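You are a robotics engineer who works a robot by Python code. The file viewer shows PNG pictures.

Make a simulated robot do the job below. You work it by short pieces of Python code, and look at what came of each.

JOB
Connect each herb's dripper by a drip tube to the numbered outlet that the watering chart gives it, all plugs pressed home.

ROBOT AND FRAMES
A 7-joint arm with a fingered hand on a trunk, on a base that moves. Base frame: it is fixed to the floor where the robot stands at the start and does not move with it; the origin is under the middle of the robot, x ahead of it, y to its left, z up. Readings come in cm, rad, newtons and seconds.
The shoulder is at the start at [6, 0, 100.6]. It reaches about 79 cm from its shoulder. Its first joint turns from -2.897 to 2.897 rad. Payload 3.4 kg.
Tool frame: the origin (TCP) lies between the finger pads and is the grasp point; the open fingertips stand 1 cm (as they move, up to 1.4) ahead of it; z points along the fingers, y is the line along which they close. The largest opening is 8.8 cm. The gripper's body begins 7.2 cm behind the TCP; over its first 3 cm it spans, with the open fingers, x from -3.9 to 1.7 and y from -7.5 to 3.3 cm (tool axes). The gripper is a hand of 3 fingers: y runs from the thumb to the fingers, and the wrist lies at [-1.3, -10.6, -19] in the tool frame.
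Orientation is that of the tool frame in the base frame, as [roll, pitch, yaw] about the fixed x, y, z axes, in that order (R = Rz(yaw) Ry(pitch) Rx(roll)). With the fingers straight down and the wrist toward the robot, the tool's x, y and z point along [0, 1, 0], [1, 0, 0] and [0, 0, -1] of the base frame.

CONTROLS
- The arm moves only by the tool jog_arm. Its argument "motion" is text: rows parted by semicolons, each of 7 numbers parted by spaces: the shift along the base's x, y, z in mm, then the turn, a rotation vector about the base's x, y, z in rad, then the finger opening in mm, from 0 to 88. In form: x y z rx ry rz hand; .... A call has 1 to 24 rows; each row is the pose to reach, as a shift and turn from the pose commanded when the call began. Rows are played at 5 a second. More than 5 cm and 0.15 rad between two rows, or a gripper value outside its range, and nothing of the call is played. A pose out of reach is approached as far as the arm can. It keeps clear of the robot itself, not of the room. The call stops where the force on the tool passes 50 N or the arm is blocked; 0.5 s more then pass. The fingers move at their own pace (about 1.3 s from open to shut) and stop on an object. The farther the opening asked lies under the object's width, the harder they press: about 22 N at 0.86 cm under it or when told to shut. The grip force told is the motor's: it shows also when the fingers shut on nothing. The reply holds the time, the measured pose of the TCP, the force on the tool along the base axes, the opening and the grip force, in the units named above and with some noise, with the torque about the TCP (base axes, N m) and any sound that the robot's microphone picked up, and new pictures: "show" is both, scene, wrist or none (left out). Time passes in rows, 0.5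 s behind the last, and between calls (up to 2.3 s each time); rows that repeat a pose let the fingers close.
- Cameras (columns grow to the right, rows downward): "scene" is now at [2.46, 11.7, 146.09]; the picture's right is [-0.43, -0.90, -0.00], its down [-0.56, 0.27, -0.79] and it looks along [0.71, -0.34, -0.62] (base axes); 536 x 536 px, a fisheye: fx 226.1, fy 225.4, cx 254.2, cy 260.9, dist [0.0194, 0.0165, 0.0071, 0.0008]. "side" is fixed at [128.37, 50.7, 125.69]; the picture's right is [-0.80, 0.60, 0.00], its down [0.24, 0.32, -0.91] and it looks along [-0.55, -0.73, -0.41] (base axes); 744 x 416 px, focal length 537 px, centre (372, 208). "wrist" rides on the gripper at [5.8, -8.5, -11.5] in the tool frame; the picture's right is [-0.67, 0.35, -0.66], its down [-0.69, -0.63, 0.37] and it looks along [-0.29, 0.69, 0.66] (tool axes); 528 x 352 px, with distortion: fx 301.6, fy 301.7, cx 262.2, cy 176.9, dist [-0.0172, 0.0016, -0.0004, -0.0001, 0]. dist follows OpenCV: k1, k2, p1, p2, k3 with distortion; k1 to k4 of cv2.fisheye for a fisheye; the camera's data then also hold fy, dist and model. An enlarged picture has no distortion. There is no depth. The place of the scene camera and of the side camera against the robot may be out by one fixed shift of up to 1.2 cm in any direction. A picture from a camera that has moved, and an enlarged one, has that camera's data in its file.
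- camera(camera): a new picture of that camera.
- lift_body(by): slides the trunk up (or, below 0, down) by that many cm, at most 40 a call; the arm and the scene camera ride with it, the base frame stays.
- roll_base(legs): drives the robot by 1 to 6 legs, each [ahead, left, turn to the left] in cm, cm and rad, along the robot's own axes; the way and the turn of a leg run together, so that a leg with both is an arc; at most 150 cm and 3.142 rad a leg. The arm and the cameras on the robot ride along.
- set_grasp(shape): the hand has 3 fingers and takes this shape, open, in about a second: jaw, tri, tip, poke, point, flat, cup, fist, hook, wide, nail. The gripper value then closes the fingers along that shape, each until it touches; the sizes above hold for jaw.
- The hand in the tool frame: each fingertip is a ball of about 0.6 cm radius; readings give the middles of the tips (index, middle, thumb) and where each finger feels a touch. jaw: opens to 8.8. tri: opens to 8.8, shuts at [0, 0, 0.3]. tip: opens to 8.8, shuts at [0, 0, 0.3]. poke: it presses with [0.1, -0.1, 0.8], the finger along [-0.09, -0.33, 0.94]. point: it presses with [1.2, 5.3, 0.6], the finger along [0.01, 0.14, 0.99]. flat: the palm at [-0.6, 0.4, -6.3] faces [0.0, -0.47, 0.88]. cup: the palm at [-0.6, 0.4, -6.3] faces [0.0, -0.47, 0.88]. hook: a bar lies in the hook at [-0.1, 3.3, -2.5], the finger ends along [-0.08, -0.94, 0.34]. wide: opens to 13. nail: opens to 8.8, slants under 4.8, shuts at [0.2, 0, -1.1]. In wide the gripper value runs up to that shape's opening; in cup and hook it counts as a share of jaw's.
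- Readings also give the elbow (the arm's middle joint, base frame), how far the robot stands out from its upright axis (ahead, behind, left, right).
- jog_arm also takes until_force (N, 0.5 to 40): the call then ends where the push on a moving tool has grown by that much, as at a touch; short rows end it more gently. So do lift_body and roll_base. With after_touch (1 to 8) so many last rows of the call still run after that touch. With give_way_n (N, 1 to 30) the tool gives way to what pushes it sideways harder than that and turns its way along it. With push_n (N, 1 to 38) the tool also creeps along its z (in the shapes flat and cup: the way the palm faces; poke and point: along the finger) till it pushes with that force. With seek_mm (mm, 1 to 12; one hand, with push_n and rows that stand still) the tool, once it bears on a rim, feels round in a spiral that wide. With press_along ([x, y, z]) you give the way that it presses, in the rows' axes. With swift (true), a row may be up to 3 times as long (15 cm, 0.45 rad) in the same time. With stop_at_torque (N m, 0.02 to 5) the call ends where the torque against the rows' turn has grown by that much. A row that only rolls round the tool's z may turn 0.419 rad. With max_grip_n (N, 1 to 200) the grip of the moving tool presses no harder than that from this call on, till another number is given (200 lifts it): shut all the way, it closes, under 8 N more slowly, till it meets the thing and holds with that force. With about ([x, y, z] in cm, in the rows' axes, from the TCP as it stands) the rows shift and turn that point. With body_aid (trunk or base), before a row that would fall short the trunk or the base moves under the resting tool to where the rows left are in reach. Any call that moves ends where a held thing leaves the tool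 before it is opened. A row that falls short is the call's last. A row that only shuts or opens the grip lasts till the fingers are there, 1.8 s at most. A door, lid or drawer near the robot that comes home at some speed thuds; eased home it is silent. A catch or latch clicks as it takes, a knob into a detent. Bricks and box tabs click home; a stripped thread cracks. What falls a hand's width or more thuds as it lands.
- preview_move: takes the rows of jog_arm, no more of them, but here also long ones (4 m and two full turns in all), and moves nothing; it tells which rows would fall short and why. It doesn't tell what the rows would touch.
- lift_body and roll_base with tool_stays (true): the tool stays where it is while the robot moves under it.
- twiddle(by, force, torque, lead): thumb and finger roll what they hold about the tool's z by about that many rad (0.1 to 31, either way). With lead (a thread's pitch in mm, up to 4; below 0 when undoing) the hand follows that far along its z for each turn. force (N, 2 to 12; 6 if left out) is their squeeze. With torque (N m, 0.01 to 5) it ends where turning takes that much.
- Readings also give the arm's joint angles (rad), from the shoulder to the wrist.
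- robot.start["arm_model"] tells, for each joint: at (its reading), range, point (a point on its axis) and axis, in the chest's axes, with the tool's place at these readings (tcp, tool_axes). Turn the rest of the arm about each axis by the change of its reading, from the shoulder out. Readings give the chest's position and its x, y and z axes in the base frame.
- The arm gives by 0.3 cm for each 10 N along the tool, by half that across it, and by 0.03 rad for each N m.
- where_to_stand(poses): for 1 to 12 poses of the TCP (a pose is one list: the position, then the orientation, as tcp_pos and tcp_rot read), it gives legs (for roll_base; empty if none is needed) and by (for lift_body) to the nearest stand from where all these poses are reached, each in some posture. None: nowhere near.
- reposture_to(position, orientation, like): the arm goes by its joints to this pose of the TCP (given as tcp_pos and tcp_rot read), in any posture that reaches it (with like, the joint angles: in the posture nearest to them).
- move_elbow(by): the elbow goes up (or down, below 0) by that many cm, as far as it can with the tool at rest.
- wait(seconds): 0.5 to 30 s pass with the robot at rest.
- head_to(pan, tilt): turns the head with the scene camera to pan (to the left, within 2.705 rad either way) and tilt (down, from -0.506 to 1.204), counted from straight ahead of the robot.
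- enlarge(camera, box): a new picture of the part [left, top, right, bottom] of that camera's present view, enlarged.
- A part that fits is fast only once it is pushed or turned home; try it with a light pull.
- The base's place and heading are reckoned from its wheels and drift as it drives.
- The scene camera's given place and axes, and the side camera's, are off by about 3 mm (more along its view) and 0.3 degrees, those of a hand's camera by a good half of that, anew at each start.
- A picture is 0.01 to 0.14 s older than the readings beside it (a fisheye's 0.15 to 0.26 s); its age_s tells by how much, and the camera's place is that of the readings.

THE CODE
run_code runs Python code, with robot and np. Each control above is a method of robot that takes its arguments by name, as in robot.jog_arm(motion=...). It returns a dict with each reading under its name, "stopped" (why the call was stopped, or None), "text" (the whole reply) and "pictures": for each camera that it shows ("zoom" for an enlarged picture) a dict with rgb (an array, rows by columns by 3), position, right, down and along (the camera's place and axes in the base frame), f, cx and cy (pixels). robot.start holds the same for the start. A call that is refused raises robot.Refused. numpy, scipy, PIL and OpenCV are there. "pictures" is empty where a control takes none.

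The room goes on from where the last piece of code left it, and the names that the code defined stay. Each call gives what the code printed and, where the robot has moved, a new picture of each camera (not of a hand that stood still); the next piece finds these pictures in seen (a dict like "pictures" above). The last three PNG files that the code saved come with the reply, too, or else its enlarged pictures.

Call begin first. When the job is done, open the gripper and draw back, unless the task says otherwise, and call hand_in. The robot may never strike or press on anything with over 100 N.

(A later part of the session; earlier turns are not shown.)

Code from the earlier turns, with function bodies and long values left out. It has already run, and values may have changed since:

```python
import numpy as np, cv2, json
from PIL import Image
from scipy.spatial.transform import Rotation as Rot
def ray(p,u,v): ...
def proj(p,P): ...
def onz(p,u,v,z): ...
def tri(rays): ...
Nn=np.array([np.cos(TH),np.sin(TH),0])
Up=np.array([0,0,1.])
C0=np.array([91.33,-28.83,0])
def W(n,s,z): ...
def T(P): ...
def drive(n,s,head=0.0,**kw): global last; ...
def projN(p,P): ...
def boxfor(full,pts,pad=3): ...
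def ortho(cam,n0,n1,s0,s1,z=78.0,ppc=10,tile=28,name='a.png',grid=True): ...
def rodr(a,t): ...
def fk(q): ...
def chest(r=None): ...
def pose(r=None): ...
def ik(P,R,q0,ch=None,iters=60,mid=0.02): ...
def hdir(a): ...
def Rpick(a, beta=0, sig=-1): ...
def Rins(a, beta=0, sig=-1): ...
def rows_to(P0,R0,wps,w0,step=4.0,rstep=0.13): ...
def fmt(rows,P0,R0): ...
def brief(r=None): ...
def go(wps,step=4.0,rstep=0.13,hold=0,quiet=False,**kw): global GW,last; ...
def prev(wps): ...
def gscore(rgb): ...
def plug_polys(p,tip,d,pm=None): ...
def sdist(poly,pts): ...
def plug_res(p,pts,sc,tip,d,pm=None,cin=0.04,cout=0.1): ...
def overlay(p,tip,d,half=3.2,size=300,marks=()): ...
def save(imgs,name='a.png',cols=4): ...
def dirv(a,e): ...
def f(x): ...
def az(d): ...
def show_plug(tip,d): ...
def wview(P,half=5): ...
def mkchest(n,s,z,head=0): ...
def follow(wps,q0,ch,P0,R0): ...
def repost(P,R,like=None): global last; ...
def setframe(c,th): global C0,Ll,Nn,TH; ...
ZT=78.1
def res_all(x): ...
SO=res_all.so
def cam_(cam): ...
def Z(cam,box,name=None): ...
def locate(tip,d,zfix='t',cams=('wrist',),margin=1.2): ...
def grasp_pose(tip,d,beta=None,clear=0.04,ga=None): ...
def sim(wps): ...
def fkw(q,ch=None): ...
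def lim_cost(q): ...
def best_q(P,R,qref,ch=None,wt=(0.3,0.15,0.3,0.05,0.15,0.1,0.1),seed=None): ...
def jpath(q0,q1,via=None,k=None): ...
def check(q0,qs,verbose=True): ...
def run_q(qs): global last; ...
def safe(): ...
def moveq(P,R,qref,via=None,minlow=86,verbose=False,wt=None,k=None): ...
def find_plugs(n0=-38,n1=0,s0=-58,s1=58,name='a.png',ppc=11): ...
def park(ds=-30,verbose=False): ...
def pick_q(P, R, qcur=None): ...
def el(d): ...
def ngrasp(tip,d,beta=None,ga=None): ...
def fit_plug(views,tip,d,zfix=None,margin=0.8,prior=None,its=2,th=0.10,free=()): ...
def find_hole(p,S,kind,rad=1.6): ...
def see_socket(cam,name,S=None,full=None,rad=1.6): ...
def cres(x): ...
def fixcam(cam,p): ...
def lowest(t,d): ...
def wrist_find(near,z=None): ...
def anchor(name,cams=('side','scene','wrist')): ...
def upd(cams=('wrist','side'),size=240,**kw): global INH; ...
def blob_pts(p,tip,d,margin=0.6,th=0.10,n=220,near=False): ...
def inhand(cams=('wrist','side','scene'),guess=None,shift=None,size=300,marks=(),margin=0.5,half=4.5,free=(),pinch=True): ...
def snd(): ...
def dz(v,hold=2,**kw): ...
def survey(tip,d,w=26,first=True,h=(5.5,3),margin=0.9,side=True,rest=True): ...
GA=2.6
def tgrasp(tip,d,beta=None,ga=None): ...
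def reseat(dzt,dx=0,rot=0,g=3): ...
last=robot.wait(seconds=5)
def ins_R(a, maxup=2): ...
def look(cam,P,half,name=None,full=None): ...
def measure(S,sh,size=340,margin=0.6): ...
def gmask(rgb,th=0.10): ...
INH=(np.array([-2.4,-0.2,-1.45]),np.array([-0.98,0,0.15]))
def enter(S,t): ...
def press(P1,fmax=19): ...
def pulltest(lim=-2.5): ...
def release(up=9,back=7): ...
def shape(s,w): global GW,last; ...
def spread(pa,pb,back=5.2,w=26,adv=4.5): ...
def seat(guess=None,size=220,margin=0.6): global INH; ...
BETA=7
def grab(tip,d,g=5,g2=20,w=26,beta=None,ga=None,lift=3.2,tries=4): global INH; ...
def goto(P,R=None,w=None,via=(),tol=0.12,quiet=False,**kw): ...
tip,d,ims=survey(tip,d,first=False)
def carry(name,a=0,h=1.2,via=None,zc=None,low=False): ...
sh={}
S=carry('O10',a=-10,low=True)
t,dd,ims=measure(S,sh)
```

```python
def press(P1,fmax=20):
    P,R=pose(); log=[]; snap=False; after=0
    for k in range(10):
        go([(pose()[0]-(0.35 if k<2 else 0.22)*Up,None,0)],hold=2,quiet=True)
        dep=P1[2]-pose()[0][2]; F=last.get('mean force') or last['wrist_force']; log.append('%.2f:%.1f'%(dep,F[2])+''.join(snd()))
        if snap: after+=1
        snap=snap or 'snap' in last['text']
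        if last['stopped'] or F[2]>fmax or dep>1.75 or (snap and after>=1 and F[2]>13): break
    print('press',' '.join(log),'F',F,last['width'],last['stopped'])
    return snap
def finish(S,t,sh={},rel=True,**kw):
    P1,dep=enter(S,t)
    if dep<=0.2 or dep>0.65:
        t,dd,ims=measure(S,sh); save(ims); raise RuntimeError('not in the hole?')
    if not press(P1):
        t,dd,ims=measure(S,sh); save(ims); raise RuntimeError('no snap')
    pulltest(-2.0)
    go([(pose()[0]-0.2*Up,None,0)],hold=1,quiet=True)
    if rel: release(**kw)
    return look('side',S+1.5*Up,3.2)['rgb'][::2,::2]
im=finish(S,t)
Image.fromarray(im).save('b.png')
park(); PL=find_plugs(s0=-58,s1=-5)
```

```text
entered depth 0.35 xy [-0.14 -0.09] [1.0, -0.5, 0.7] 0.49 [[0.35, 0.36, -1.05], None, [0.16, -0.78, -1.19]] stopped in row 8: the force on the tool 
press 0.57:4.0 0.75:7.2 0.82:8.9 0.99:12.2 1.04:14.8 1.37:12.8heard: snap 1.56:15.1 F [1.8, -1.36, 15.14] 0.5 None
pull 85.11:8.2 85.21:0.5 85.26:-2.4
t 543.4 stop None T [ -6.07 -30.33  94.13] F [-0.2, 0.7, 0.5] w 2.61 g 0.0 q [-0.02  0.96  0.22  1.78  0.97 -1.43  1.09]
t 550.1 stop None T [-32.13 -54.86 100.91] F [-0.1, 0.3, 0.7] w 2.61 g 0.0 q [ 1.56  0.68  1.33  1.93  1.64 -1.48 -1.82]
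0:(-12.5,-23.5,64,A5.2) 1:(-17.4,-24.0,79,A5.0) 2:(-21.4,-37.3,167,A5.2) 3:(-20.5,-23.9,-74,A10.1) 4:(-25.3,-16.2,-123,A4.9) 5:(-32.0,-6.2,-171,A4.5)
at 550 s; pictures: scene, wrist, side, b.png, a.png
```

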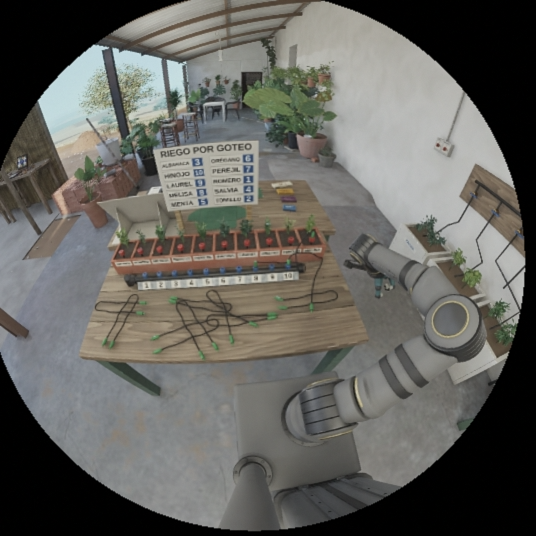

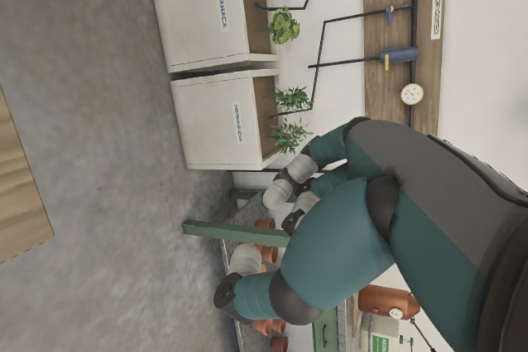

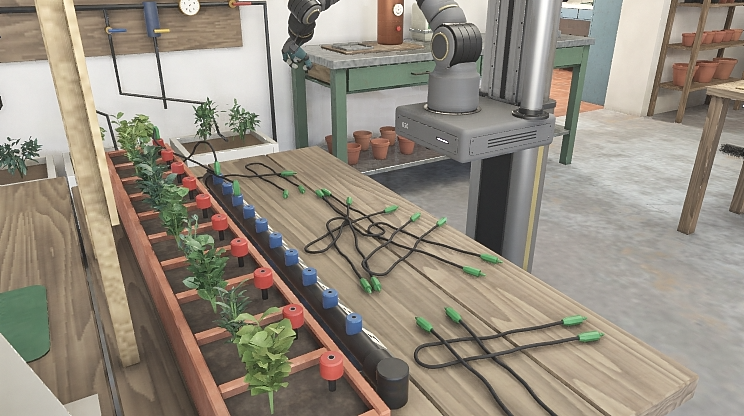

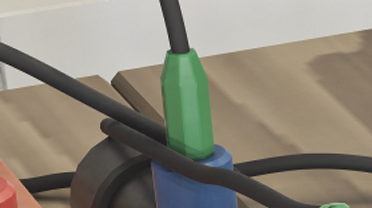

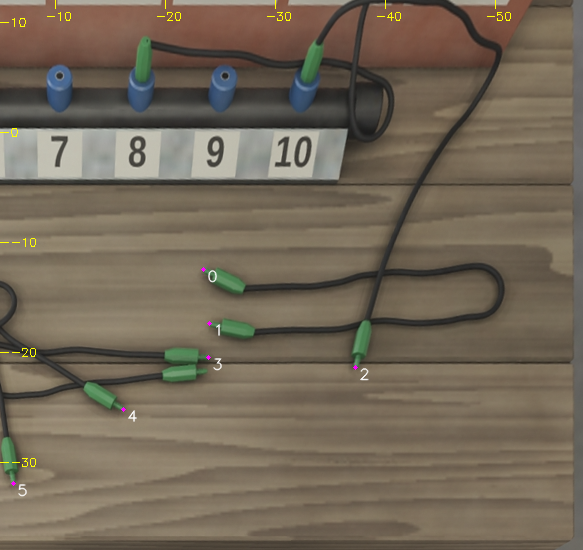

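```python
tip,d,ims=survey(*PL[2])
ims+=grab(tip,d); save(ims,'b.png',cols=6)
S=carry('D9',a=-10)
t,dd,ims=measure(S,sh); save(ims)
```

```text
t 553.0 stop None T [-19.23 -38.    89.75] F [-0.8, 0.0, -0.5] w 2.61 g 0.0 q [ 0.66  0.89  0.81  1.58  1.96 -1.5  -0.84]
fit 0.014 low 0.02 tip [-21.39 -37.29  78.69] az 167.8 el -2.8
down True [ 0.07 -0.03  0.14] [-0.5, 0.1, 0.4] [[0.33, 1.59, -0.39], None, None]
seat z -1.00 tipx -2.32 beta 8.4 fit 0.027 w 0.69 g 2.5 touch z [-0.9, None, -1.1]
seat z -1.33 tipx -2.36 beta 6.9 fit 0.030 w 0.66 g 19.6 touch z [-1.07, None, -1.24]
t 570.8 stop None T [ 10.64 -34.69  93.91] F [0.8, -0.1, 0.0] w 0.63 g 20.1 q [ 0.09  1.51  0.47  0.64  0.84 -1.07  0.46] touch: [[0.3, 0.41, -1.05], -, [0.23, -0.89, -1.25]]
inhand 0.029 ['wrist', 'side', 'scene'] tip_tool [-2.14 -0.22 -0.88] d_tool [-0.99 -0.02  0.16] T [  9.57 -34.29  91.88] d [ 0.05  0.01 -1.  ]
   beta 9.5 at pinch [ 0.25 -0.18 -1.28] w 0.63 g 20.1 [[0.29, 0.74, -1.14], [0.18, -1.09, -1.17]]
   tip-hole [ 0.14 -0.15  1.25]
at 571 s; pictures: scene, wrist, side, b.png, a.png
```

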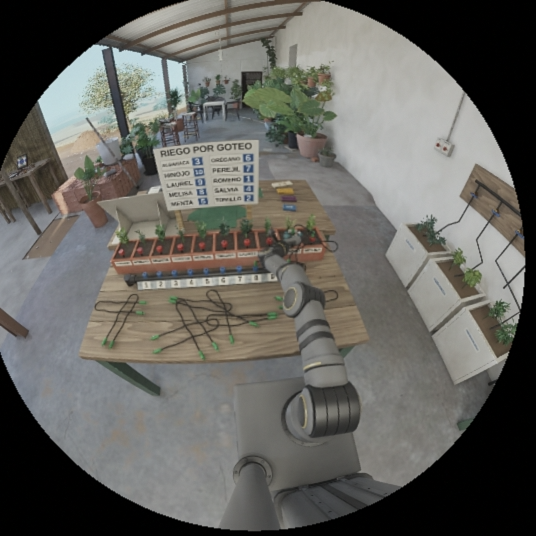

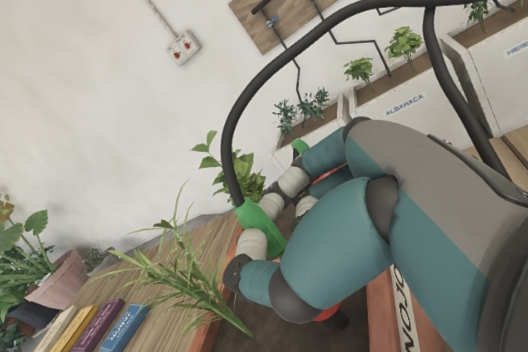

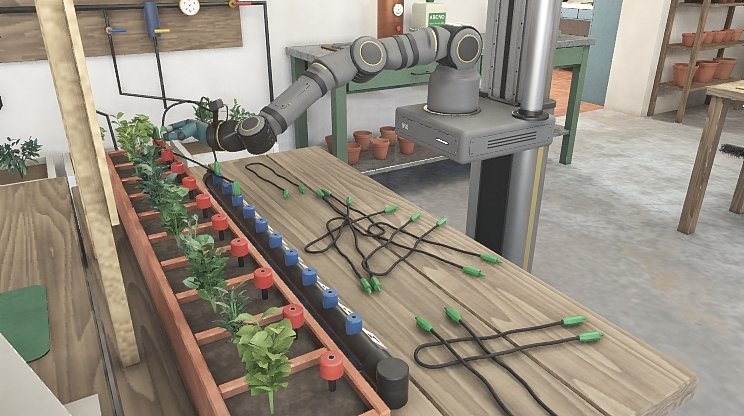

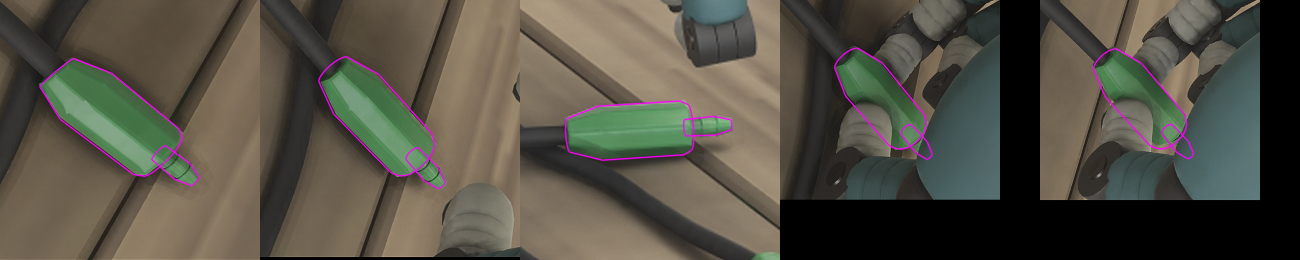

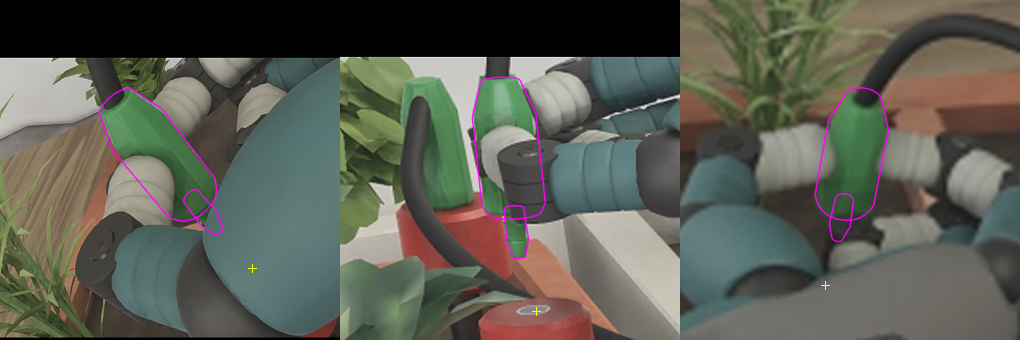

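```python
im=finish(S,t,up=8,back=12)
Image.fromarray(im).save('b.png')
c=look('side',pose()[0]-5*Up,20,'c.png')
```

```text
entered depth 0.12 xy [-0.09 -0.  ] [-0.8, -0.5, 1.2] 0.32 [[0.16, 0.4, -1.1], None, [0.34, -0.68, -1.31]] stopped in row 9: the force on the tool 
inhand 0.029 ['wrist', 'side', 'scene'] tip_tool [-2.04 -0.25 -1.2 ] d_tool [-0.99 -0.08  0.12] T [  9.04 -34.06  90.65] d [ 0.02  0.08 -1.  ]
   beta 6.8 at pinch [ 0.25 -0.07 -1.47] w 0.32 g 19.7 [[0.29, 0.35, -1.18], [0.43, -0.81, -1.3]]
   tip-hole [-0.39  0.08  0.02]
Traceback (most recent call last):
  File "code61", line 1, in <module>
    im=finish(S,t,up=8,back=12)
  File "code59", line 14, in finish
    t,dd,ims=measure(S,sh); save(ims); raise RuntimeError('not in the hole?')
                                       ^^^^^^^^^^^^^^^^^^^^^^^^^^^^^^^^^^^^^^
RuntimeError: not in the hole?
at 574 s; pictures: scene, wrist, side, a.png
```

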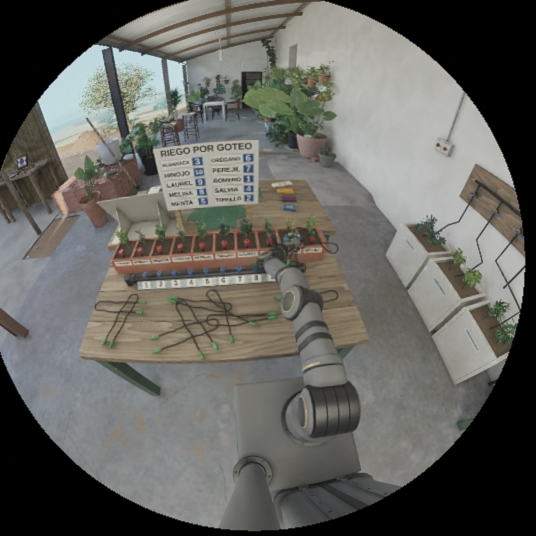

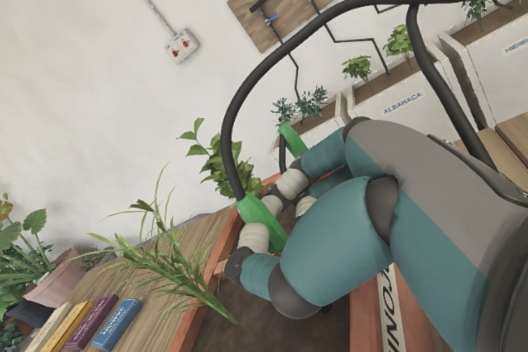

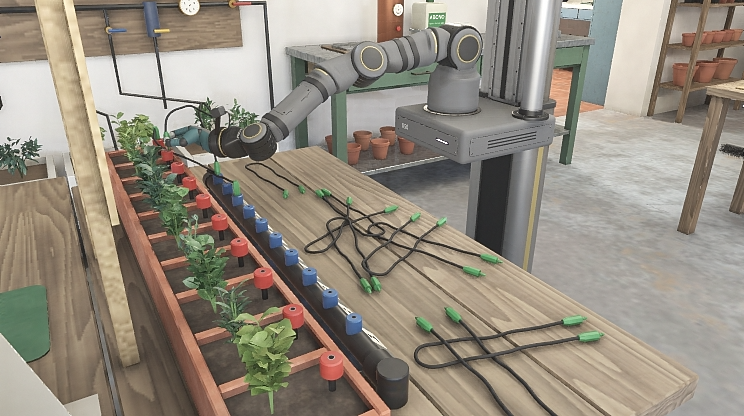

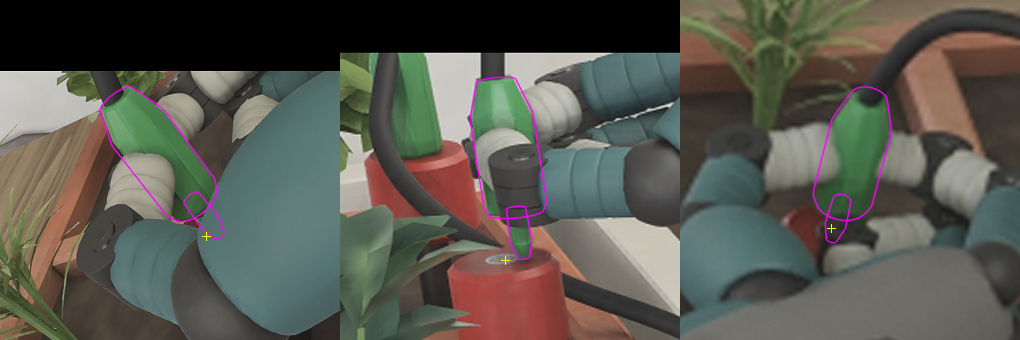

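```python
P,R=pose(); t=P+R@INH[0]; e=S-t+0.04*Nn; P1=P+e
go([(P+0.35*Up,R,0),(P1+0.35*Up,R,0),(P1+0.2*Up,R,0),(P1-0.75*Up,R,0)],step=0.4,until_force=4,quiet=True)
dep=P1[2]-pose()[0][2]; print(dep,last['width'],last['stopped'],last['wrist_force'])
t,dd,ims=measure(S,sh); save(ims)
```

```text
0.40786853459364636 0.29 stopped in row 7: the force on the tool changed by as much as was asked; the commanded pose now lies on the row's line, as far along as the tool got [-0.9, -0.6, -1.2]
inhand 0.026 ['wrist', 'side', 'scene'] tip_tool [-2.11 -0.13 -1.21] d_tool [-0.99 -0.03  0.11] T [  9.52 -34.19  90.15] d [-0.    0.03 -1.  ]
   beta 6.2 at pinch [ 0.25 -0.06 -1.47] w 0.29 g 20.2 [[0.29, 0.35, -1.18], [0.25, -0.78, -1.28]]
   tip-hole [ 0.09 -0.05 -0.48]
at 577 s; pictures: scene, wrist, side, a.png
```

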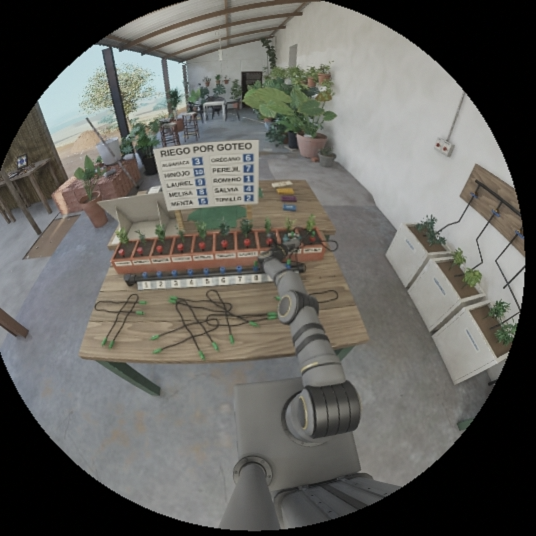

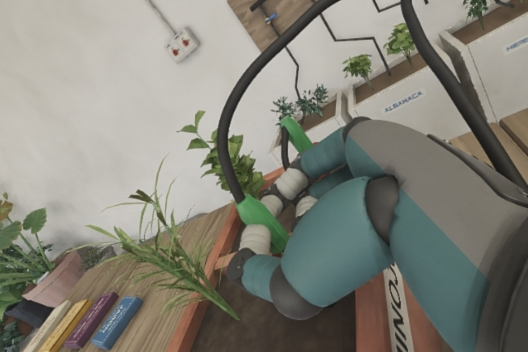

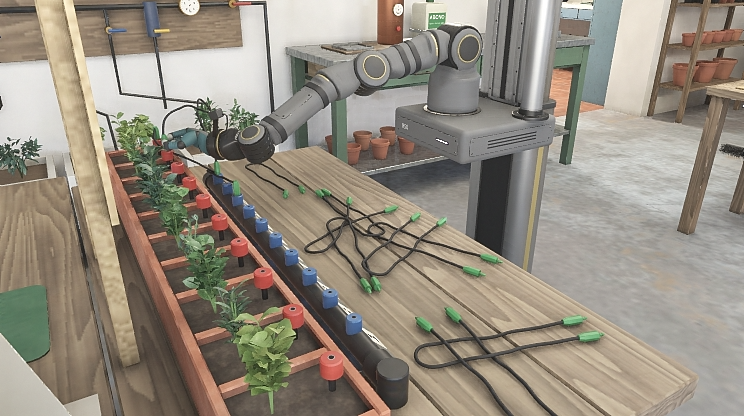

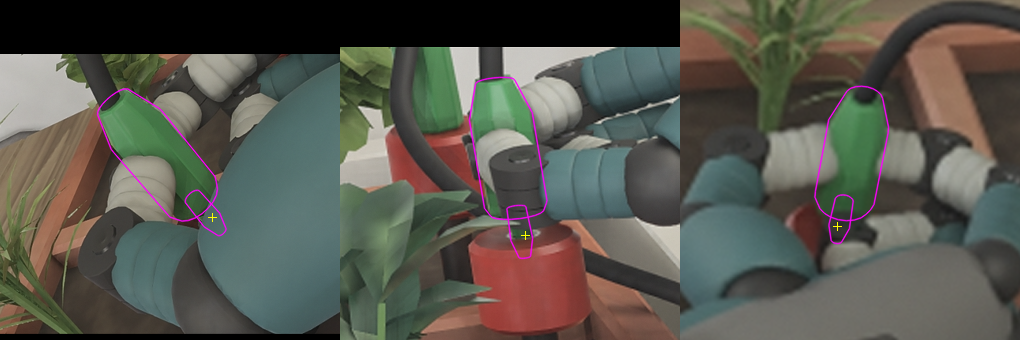

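```python
def home(P1,S,rel=True,**kw):
    if not press(P1):
        t,dd,ims=measure(S,sh); save(ims); raise RuntimeError('no snap')
    pulltest(-2.0)
    go([(pose()[0]-0.2*Up,None,0)],hold=1,quiet=True)
    if rel: release(**kw)
    return look('side',S+1.5*Up,3.2)['rgb'][::2,::2]
im=home(P1,S,up=8,back=12)
Image.fromarray(im).save('b.png')
c=look('side',pose()[0]-5*Up,20,'c.png')
```

```text
press 0.46:3.5 0.73:7.0 0.81:9.2 0.86:12.3 0.94:14.8 1.28:13.7heard: snap 1.36:15.8 F [5.05, 2.07, 15.76] 0.22 None
pull 91.29:7.5 91.31:1.9 91.36:1.4 91.38:-1.4 91.43:-6.2
t 595.3 stop None T [ -1.1  -32.54  99.69] F [-0.2, 0.2, -0.4] w 2.63 g 0.1 q [ 0.33  0.97  0.6   1.64  0.81 -1.42  0.73]
at 595 s; pictures: scene, wrist, side, b.png, c.png
```

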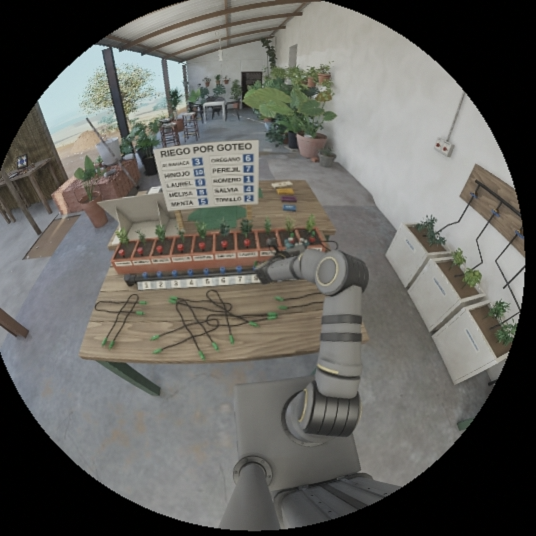

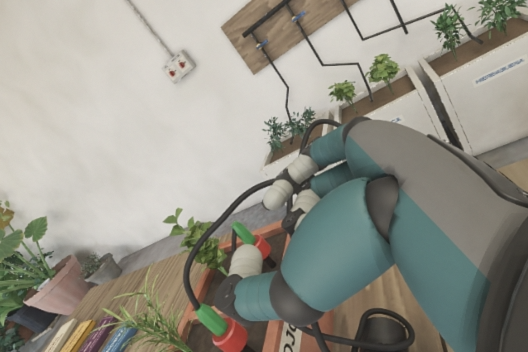

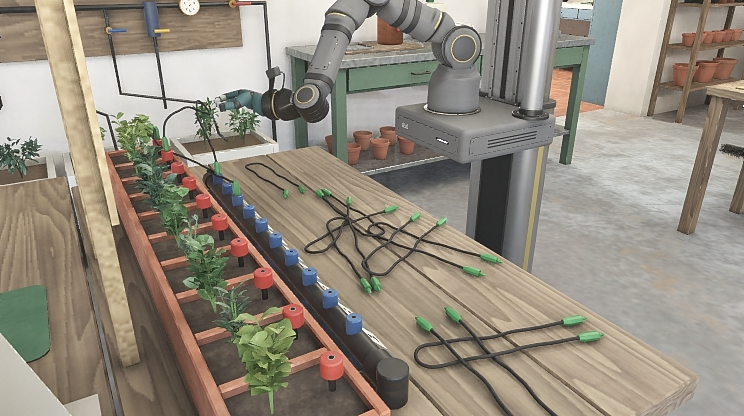

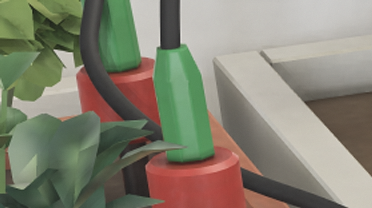

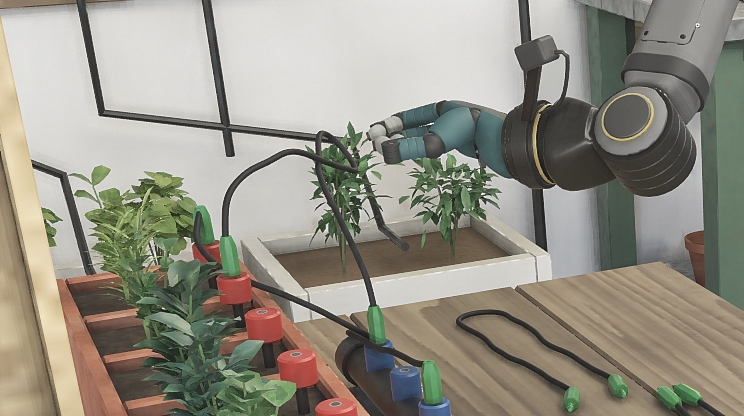

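```python
go([(W(-14,-28,101),None,26)],quiet=True)
tip,d,ims=survey(*PL[1],w=21,h=(6,3.5))
ims+=grab(tip,d,w=21,beta=11); save(ims,'b.png',cols=6)
c=look('side',pose()[0]+8*Up,20,'c.png')
```

```text
t 600.9 stop None T [-18.04 -26.24  89.46] F [0.3, 0.1, 0.9] w 2.63 g 0.1 q [ 0.57  1.31  1.1   1.02  2.46 -1.85  0.49]
fit 0.015 low -0.06 tip [-17.3  -24.08  78.73] az 78.8 el -0.2
down True [ 0.02 -0.04 -0.27] [0.6, 0.5, 0.6] None
seat z -0.81 tipx -2.24 beta 8.3 fit 0.031 w 0.69 g 3.0 touch z [-0.91, None, -1.07]
t 613.7 stop None T [-17.82 -26.04  77.69] F [-0.2, 0.7, -0.2] w 2.12 g 0.0 q [ 0.53  1.54  1.01  0.9   2.39 -1.69  0.34]
seat z -1.10 tipx -2.27 beta 6.0 fit 0.032 w 0.83 g 2.9 touch z [-0.93, None, -1.16]
seat z -1.41 tipx -2.21 beta -6.4 fit 0.036 w 0.6 g 19.8 touch z [-0.75, None, -0.85]
at 618 s; pictures: scene, wrist, side, b.png, c.png
```

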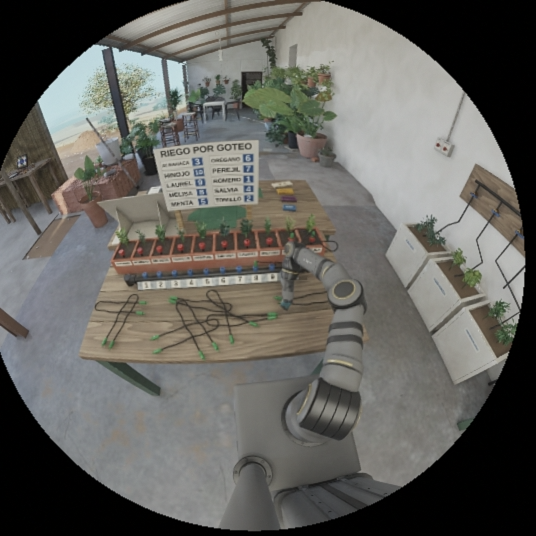

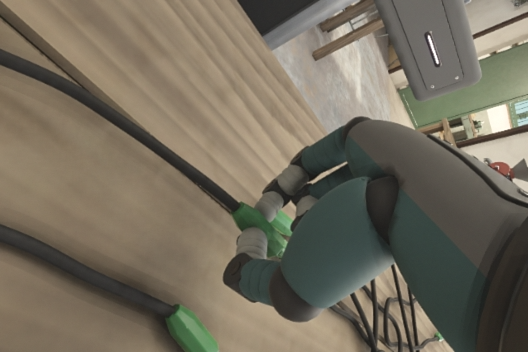

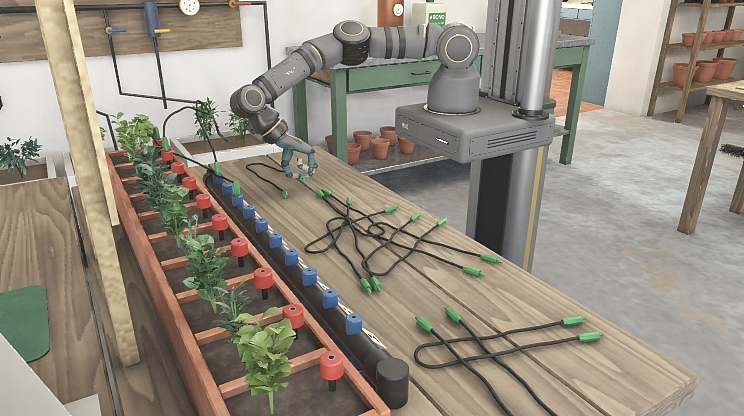

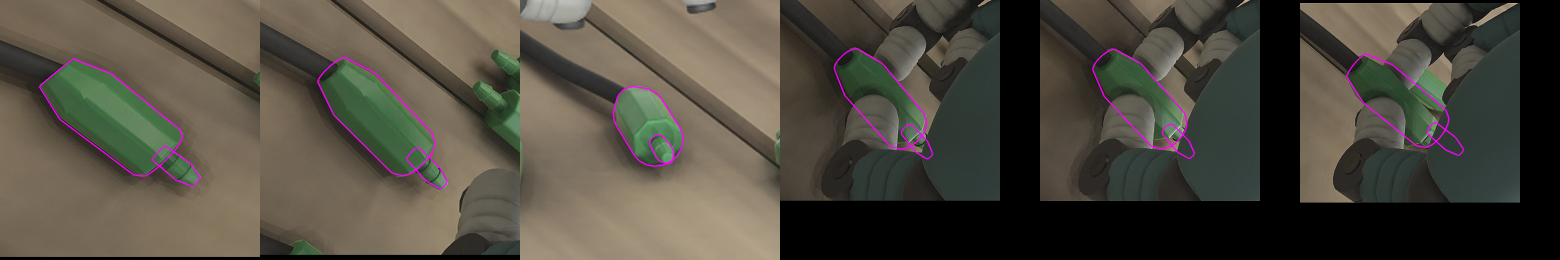

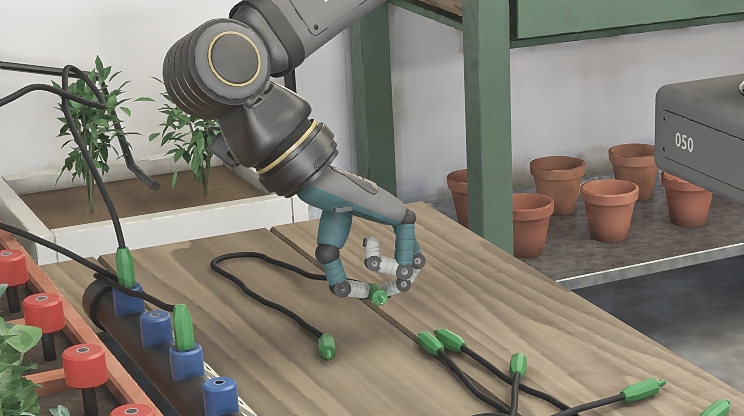

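```python
INH=(np.array([-2.3,-0.25,-0.85]),np.array([-1.,0,0.05]))
go([(W(-17,-27,88),Rpick(115,-15),0)],step=2.5,rstep=0.1,hold=1); safe()
z,im=seat(); ims=[im]+upd()[2]; save(ims)
```

```text
t 620.1 stop None T [-16.89 -26.94  88.14] F [-0.3, -0.5, -0.4] w 0.56 g 20.0 q [ 0.34  1.21  0.92  1.16  2.08 -1.86  0.23] touch: [[0.03, 0.48, -0.78], -, [0.13, -0.65, -0.98]]
seat z -0.93 tipx -2.34 beta 4.0 fit 0.030 w 0.56 g 20.0 touch z [-0.78, None, -0.98]
inhand 0.023 ['wrist', 'side'] tip_tool [-2.29 -0.01 -0.68] d_tool [-0.99  0.08  0.09] T [-17.9  -24.78  88.19] d [-0.47  0.81 -0.35]
   beta 5.4 at pinch [ 0.25 -0.21 -0.92] w 0.56 g 20.0 [[0.31, 0.81, -0.98], [0.32, -1.12, -1.21]]
at 620 s; pictures: scene, wrist, side, a.png
```

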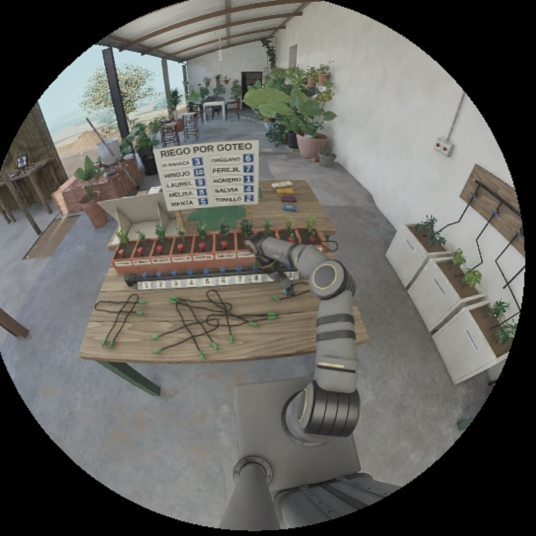

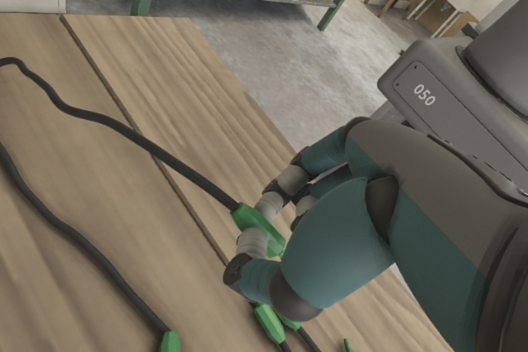

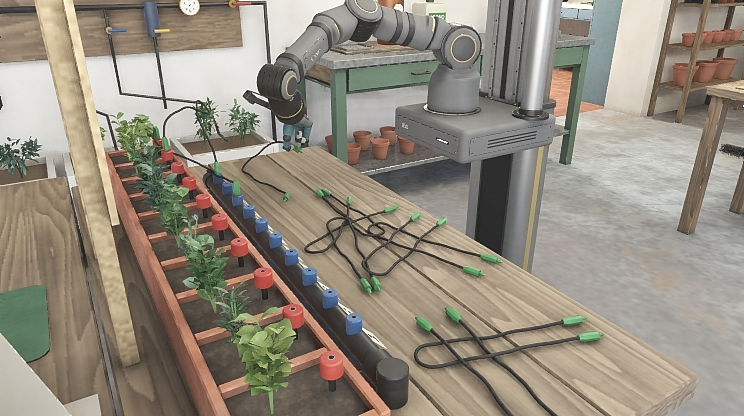

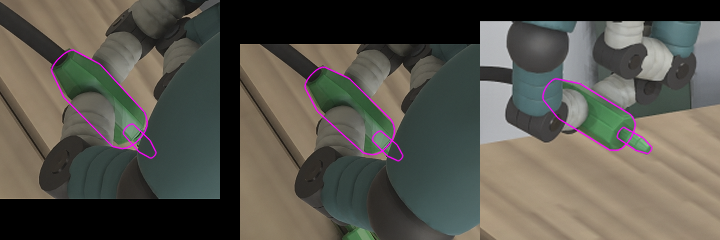

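```python
def carry(name,a=0,h=1.2,via=None,zc=None,low=False,pitch=3):
    S=W(*SO[name]); R=ins_R(a,pitch); P=S+h*Up-R@INH[0]; P0,R0=pose()
    zc=zc or (98 if name[0]=='D' else 91.5)
    Pa=P-6*hdir(a); Pa[2]=zc
    Pm=via if via is not None else np.r_[(0.75*P0+0.25*Pa)[:2],max(P0[2]+6,89 if name[0]=='O' else 93)]
    Rm=Rot.from_rotvec(0.4*Rot.from_matrix(R@R0.T).as_rotvec()).as_matrix()@R0
    wps=[(Pm,Rm,0),(Pa,R,0),(P-3.5*hdir(a)+0.3*Up if low else P-1.5*hdir(a)+1.5*Up,R,0),(P,R,0)]
    txt=prev(wps)
    if 'every row' not in txt: print(txt); raise RuntimeError('reach')
    go(wps[:2],step=2.5,rstep=0.1,quiet=True); safe()
    go(wps[2:],step=1.5,hold=1,until_force=5); safe()
    return S
S=carry('D8',a=10,pitch=11,via=W(-16,-22,94))
t,dd,ims=measure(S,sh); save(ims)
b=look('side',pose()[0]-9*Nn-4*Up,17,'b.png')
```

```text
t 627.7 stop None T [ 10.4  -24.16  93.9 ] F [-0.3, 0.0, -0.1] w 0.59 g 19.9 q [ 0.14  1.29  0.54  1.06  0.69 -0.94  0.58] touch: [[0.29, 0.38, -1.1], -, [0.22, -0.79, -1.2]]
inhand 0.037 ['wrist', 'side', 'scene'] tip_tool [-2.33 -0.01 -1.26] d_tool [-1.    0.04 -0.03] T [  8.71 -24.25  91.87] d [-0.22  0.   -0.97]
   beta -1.6 at pinch [ 0.25 -0.12 -1.19] w 0.59 g 19.9 [[0.32, 0.69, -1.23], [0.18, -1.13, -1.22]]
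   tip-hole [-0.72  0.13  1.24]
at 628 s; pictures: scene, wrist, side, a.png, b.png
```

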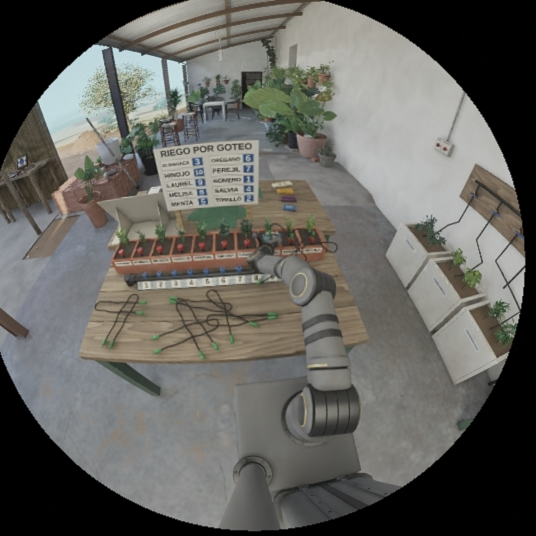

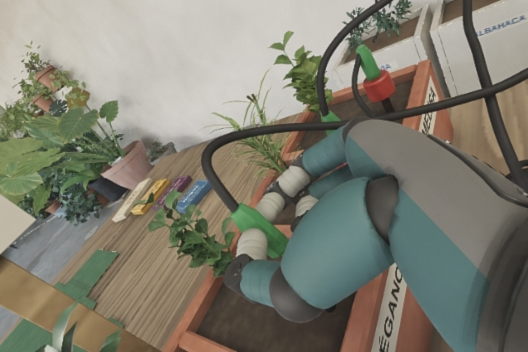

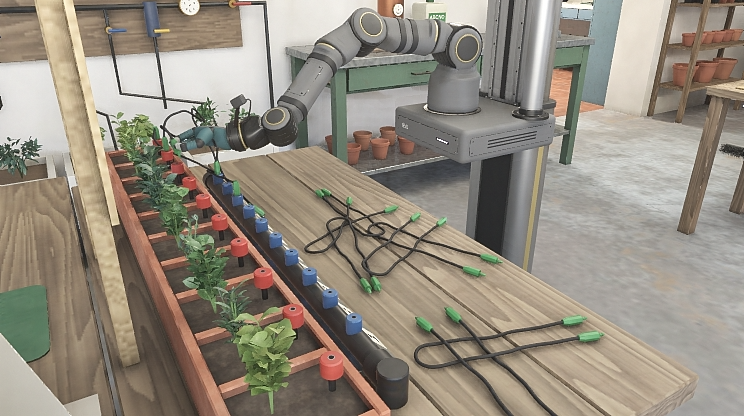

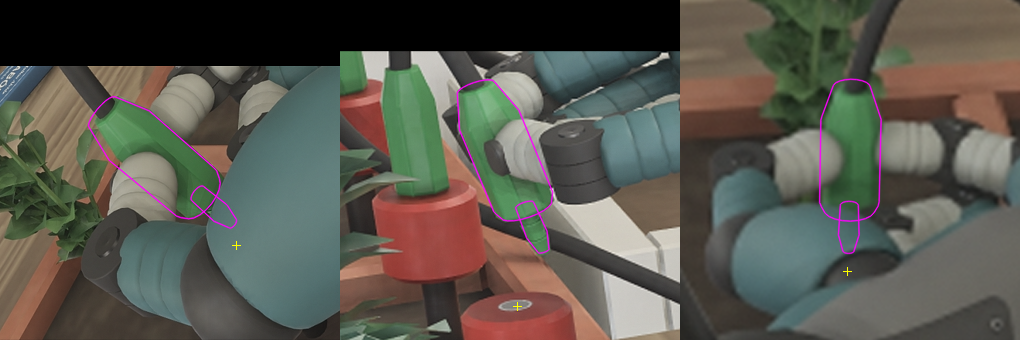

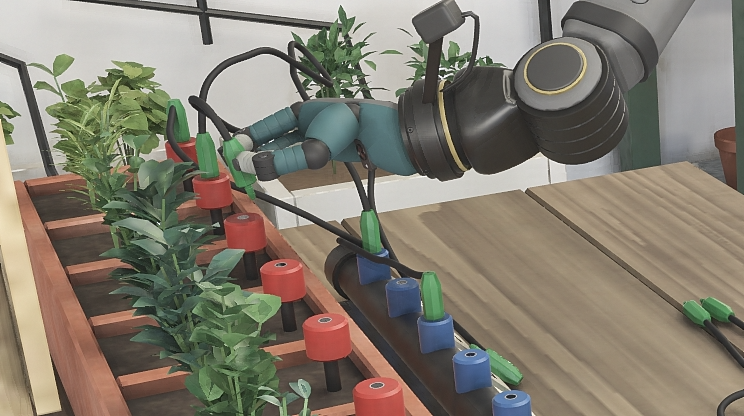

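```python
def realign(S,a,pitch,h=0.9):
    R=ins_R(a,pitch); P=S+h*Up-R@INH[0]
    go([(P,R,0)],step=1.0,rstep=0.06,hold=1,until_force=4,quiet=True); safe()
    return measure(S,sh)
t,dd,ims=realign(S,10,6); save(ims)
def finish(S,t,rel=True,**kw):
    P1,dep=enter(S,t)
    for k in range(2):
        if 0.22<dep<0.7: break
        t,dd,ims=measure(S,sh); save(ims,'c.png'); e=S-t
        if e[2]>0.22 and np.linalg.norm(e[:2])<0.25: P1=pose()[0]+e; dep=0.3; break
        if np.linalg.norm(e[:2])>0.9 or abs(e[2])>0.4: raise RuntimeError('not in the hole?')
        P,R=pose(); P1=P+e
        go([(P+0.35*Up,R,0),(P1+0.35*Up,R,0),(P1+0.2*Up,R,0),(P1-0.75*Up,R,0)],step=0.25,until_force=4,quiet=True)
        dep=P1[2]-pose()[0][2]; print('retry depth %.2f'%dep,last['width'])
    if not 0.22<dep<0.7: raise RuntimeError('not in the hole?')
    return home(P1,S,rel,**kw)
if np.linalg.norm((t-S)[:2])<0.45:
    im=finish(S,t,up=8,back=12); Image.fromarray(im).save('b.png')
    go([(W(-16,-27,101),None,26)],quiet=True,until_force=5); safe()
    park(); PL=find_plugs(s0=-58,s1=10,name='c.png')
```

```text
inhand 0.035 ['wrist', 'side', 'scene'] tip_tool [-2.23 -0.2  -1.22] d_tool [-1.    0.01 -0.02] T [  9.52 -24.3   91.59] d [-0.13  0.02 -0.99]
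   beta -1.1 at pinch [ 0.25 -0.22 -1.17] w 0.62 g 20.3 [[0.32, 0.69, -1.23], [0.18, -1.13, -1.22]]
   tip-hole [0.09 0.08 0.95]
entered depth 0.30 xy [ 0.05 -0.09] [0.3, 1.0, 2.6] 0.64 [[0.31, 0.38, -1.09], None, [0.29, -0.89, -1.21]] stopped in row 8: the force on the tool 
press 0.41:5.6 0.53:9.1 0.71:13.1 0.64:14.9 0.69:17.4 1.07:18.2 1.15:19.4 1.27:20.2 F [-1.96, 0.35, 20.2] 0.66 None
inhand 0.030 ['wrist', 'side', 'scene'] tip_tool [-1.45 -0.45 -1.12] d_tool [-0.99 -0.11  0.07] T [  9.44 -24.39  90.12] d [-0.06  0.14 -0.99]
   beta 3.8 at pinch [ 0.25 -0.26 -1.23] w 0.66 g 20.4 [[0.32, 0.69, -1.23], [0.81, -1.08, -1.17]]
   tip-hole [ 0.01 -0.01 -0.51]
Traceback (most recent call last):
  File "code67", line 19, in <module>
    im=finish(S,t,up=8,back=12); Image.fromarray(im).save('b.png')
  File "code67", line 17, in finish
    return home(P1,S,rel,**kw)
  File "code63", line 3, in home
    t,dd,ims=measure(S,sh); save(ims); raise RuntimeError('no snap')
                                       ^^^^^^^^^^^^^^^^^^^^^^^^^^^^^
RuntimeError: no snap
at 639 s; pictures: scene, wrist, side, a.png
```

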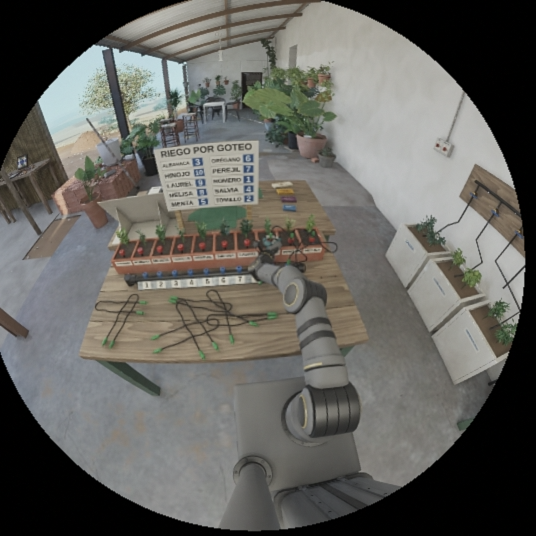

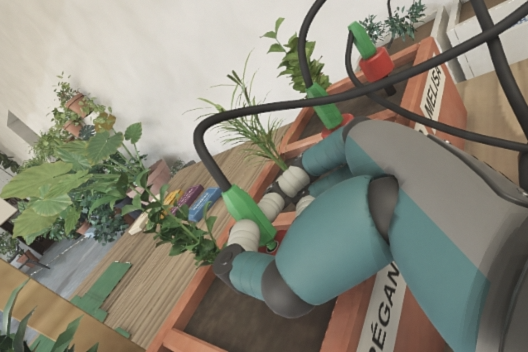

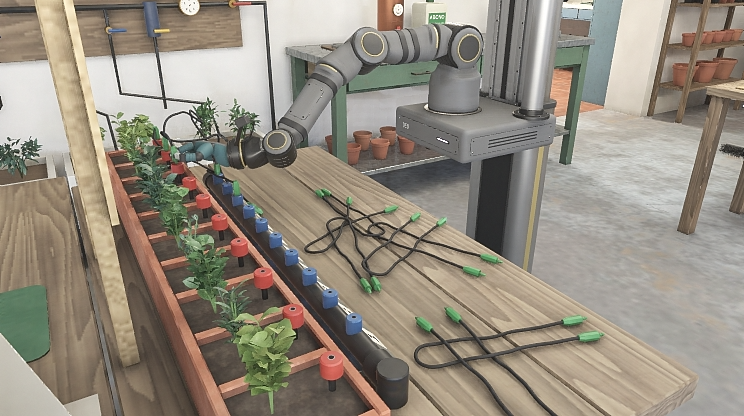

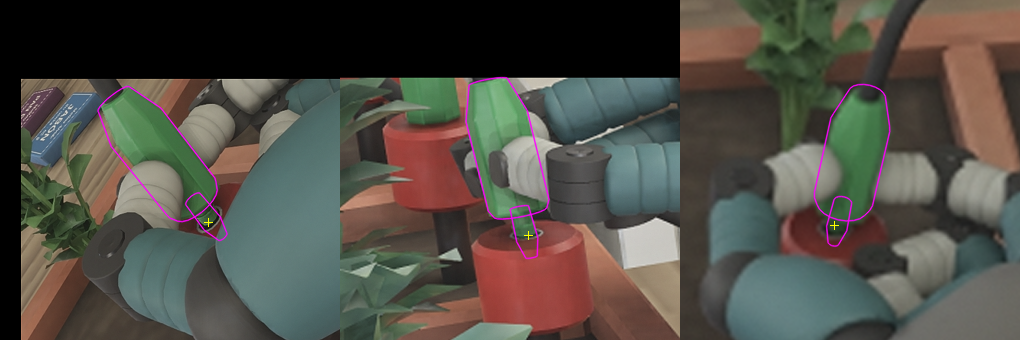

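```python
def unload(to=2.0):
    for k in range(8):
        F=(last.get('mean force') or last['wrist_force'])[2]
        if F<to: break
        go([(pose()[0]+min(0.6,max(0.1,(F-1)*0.035))*Up,None,None)],hold=2,quiet=True)
    print('unloaded',last.get('mean force'))
def regrip_high(S,depth,hgt=3.3):
    global INH
    unload()
    go([(None,None,17)],hold=3,quiet=True)
    P,R=pose(); pc=np.array([0.25,-0.22,-1.12]); tgt=S+(hgt-depth)*Up-R@pc
    goto(tgt,R,17,step=0.4,until_force=3,tol=0.07,quiet=True)
    im=look('side',S+1.5*Up,3.2)['rgb'][::2,::2]
    go([(None,None,0)],hold=4,max_grip_n=4,quiet=True)
    go([(None,None,0)],hold=3,max_grip_n=200,quiet=True)
    P,R=pose(); INH=(R.T@(S-depth*Up-P),R.T@-Up)
    t,dd,ims=measure(S,sh); return t,dd,ims+[im]
t,dd,ims=regrip_high(S,0.5); save(ims); print(last['wrist_force'],last['fingertips'])
```

```text
unloaded [-1.6, -0.07, -0.33]
inhand 0.030 ['wrist', 'side', 'scene'] tip_tool [-3.06  0.04 -0.92] d_tool [-1.    0.07 -0.01] T [  9.46 -24.45  90.21] d [-0.1  -0.04 -0.99]
   beta -0.3 at pinch [ 0.25 -0.2  -0.9 ] w 0.52 g 22.2 [[0.41, 0.77, -0.91], [0.08, -1.11, -1.18]]
   tip-hole [ 0.03 -0.06 -0.42]
[0.7, -0.4, 1.9] [[0.41, 0.77, -0.91], [-0.65, -0.25, -4.83], [0.08, -1.11, -1.18]]
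at 649 s; pictures: scene, wrist, side, a.png
```

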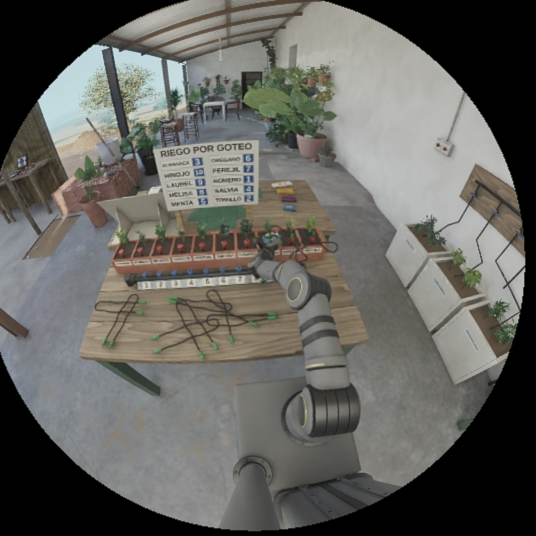

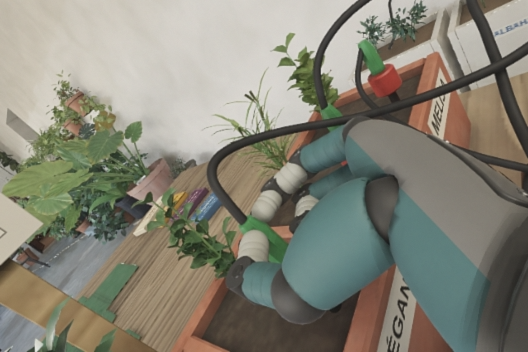

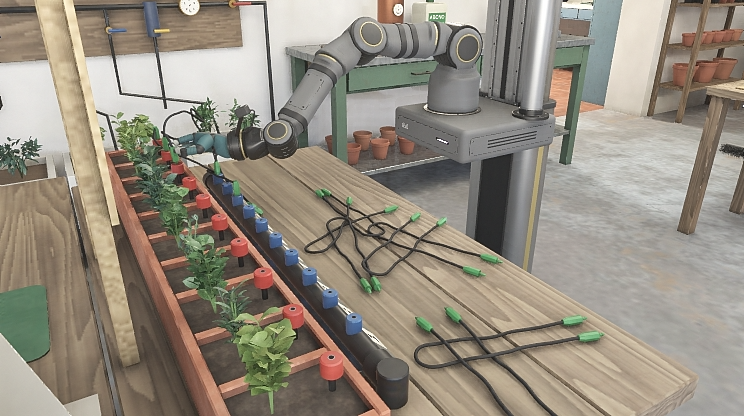

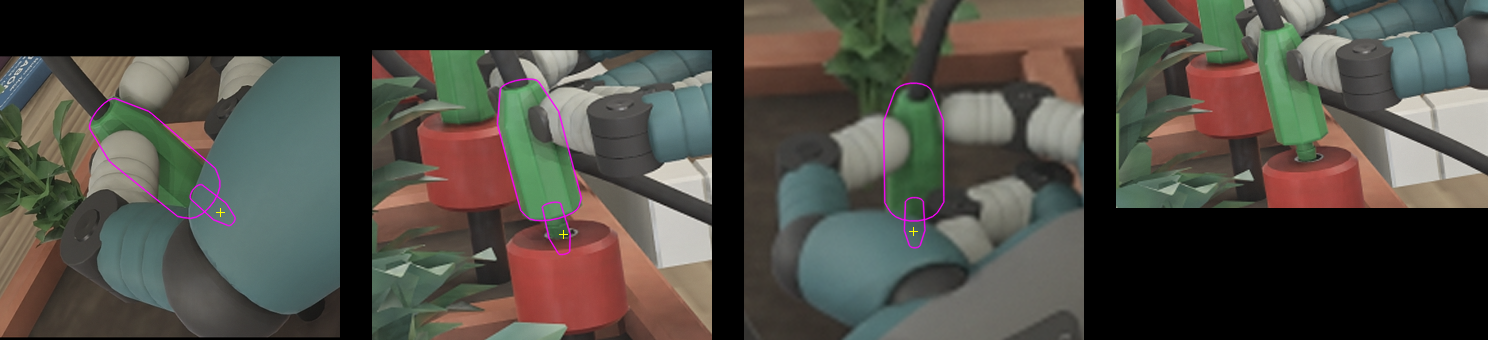

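```python
P,R=pose()
go([(None,None,17)],hold=3,quiet=True)
goto(P+0.33*R[:,2]-0.1*Up,R,17,step=0.3,until_force=3,tol=0.07,quiet=True)
go([(None,None,0)],hold=4,max_grip_n=4,quiet=True)
go([(None,None,0)],hold=2,max_grip_n=200,quiet=True)
P,R=pose(); INH=(R.T@(t-P),R.T@dd)
t,dd,ims=measure(S,sh); print(last['touch'])
def upright(S,t,dd,bias=0.0):
    P,R=pose(); L=np.linalg.norm(P+R@np.array([0.25,-0.22,-1.12])-S)
    mv=dd*[1,1,0]*L+bias*-R[:,1]*[1,1,0]
    go([(P+mv,R,0)],step=0.2,hold=1,quiet=True); print('upright',T(C0+mv),last['wrist_force'])
upright(S,t,dd)
P1=pose()[0]+(S-t)[2]*Up
ok=press(P1,fmax=24)
t,dd,im2=measure(S,sh); save(ims+im2,cols=3)
```

```text
inhand 0.032 ['wrist', 'side', 'scene'] tip_tool [-3.14 -0.16 -1.27] d_tool [-0.99  0.02  0.16] T [  9.45 -24.47  90.22] d [ 0.04  0.04 -1.  ]
   beta 9.0 at pinch [ 0.25 -0.21 -1.8 ] w 0.52 g 14.7 [[0.21, 0.58, -1.1], [0.23, -0.97, -1.22]]
   tip-hole [ 0.02 -0.08 -0.41]
[[0.2, 0.42, -1.21], None, [0.1, -0.59, -1.31]]
upright [0.13 0.11 0.  ] [1.8, 1.2, 3.4]
press 1.01:2.2 1.20:3.3 1.33:3.2 1.62:3.8 1.83:4.7 F [4.51, 1.66, 4.73] 0.0 None
inhand 0.029 ['wrist', 'side', 'scene'] tip_tool [-1.9   0.22 -1.53] d_tool [-0.95  0.02  0.31] T [  9.66 -24.52  90.08] d [ 0.2   0.06 -0.98]
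   beta 18.2 at pinch [ 0.25  0.18 -2.24] w 0.0 g 21.9 [[0.25, 0.12, -1.08], [0.19, -0.47, -1.21]]
   tip-hole [ 0.23 -0.13 -0.56]
at 661 s; pictures: scene, wrist, side, a.png
```

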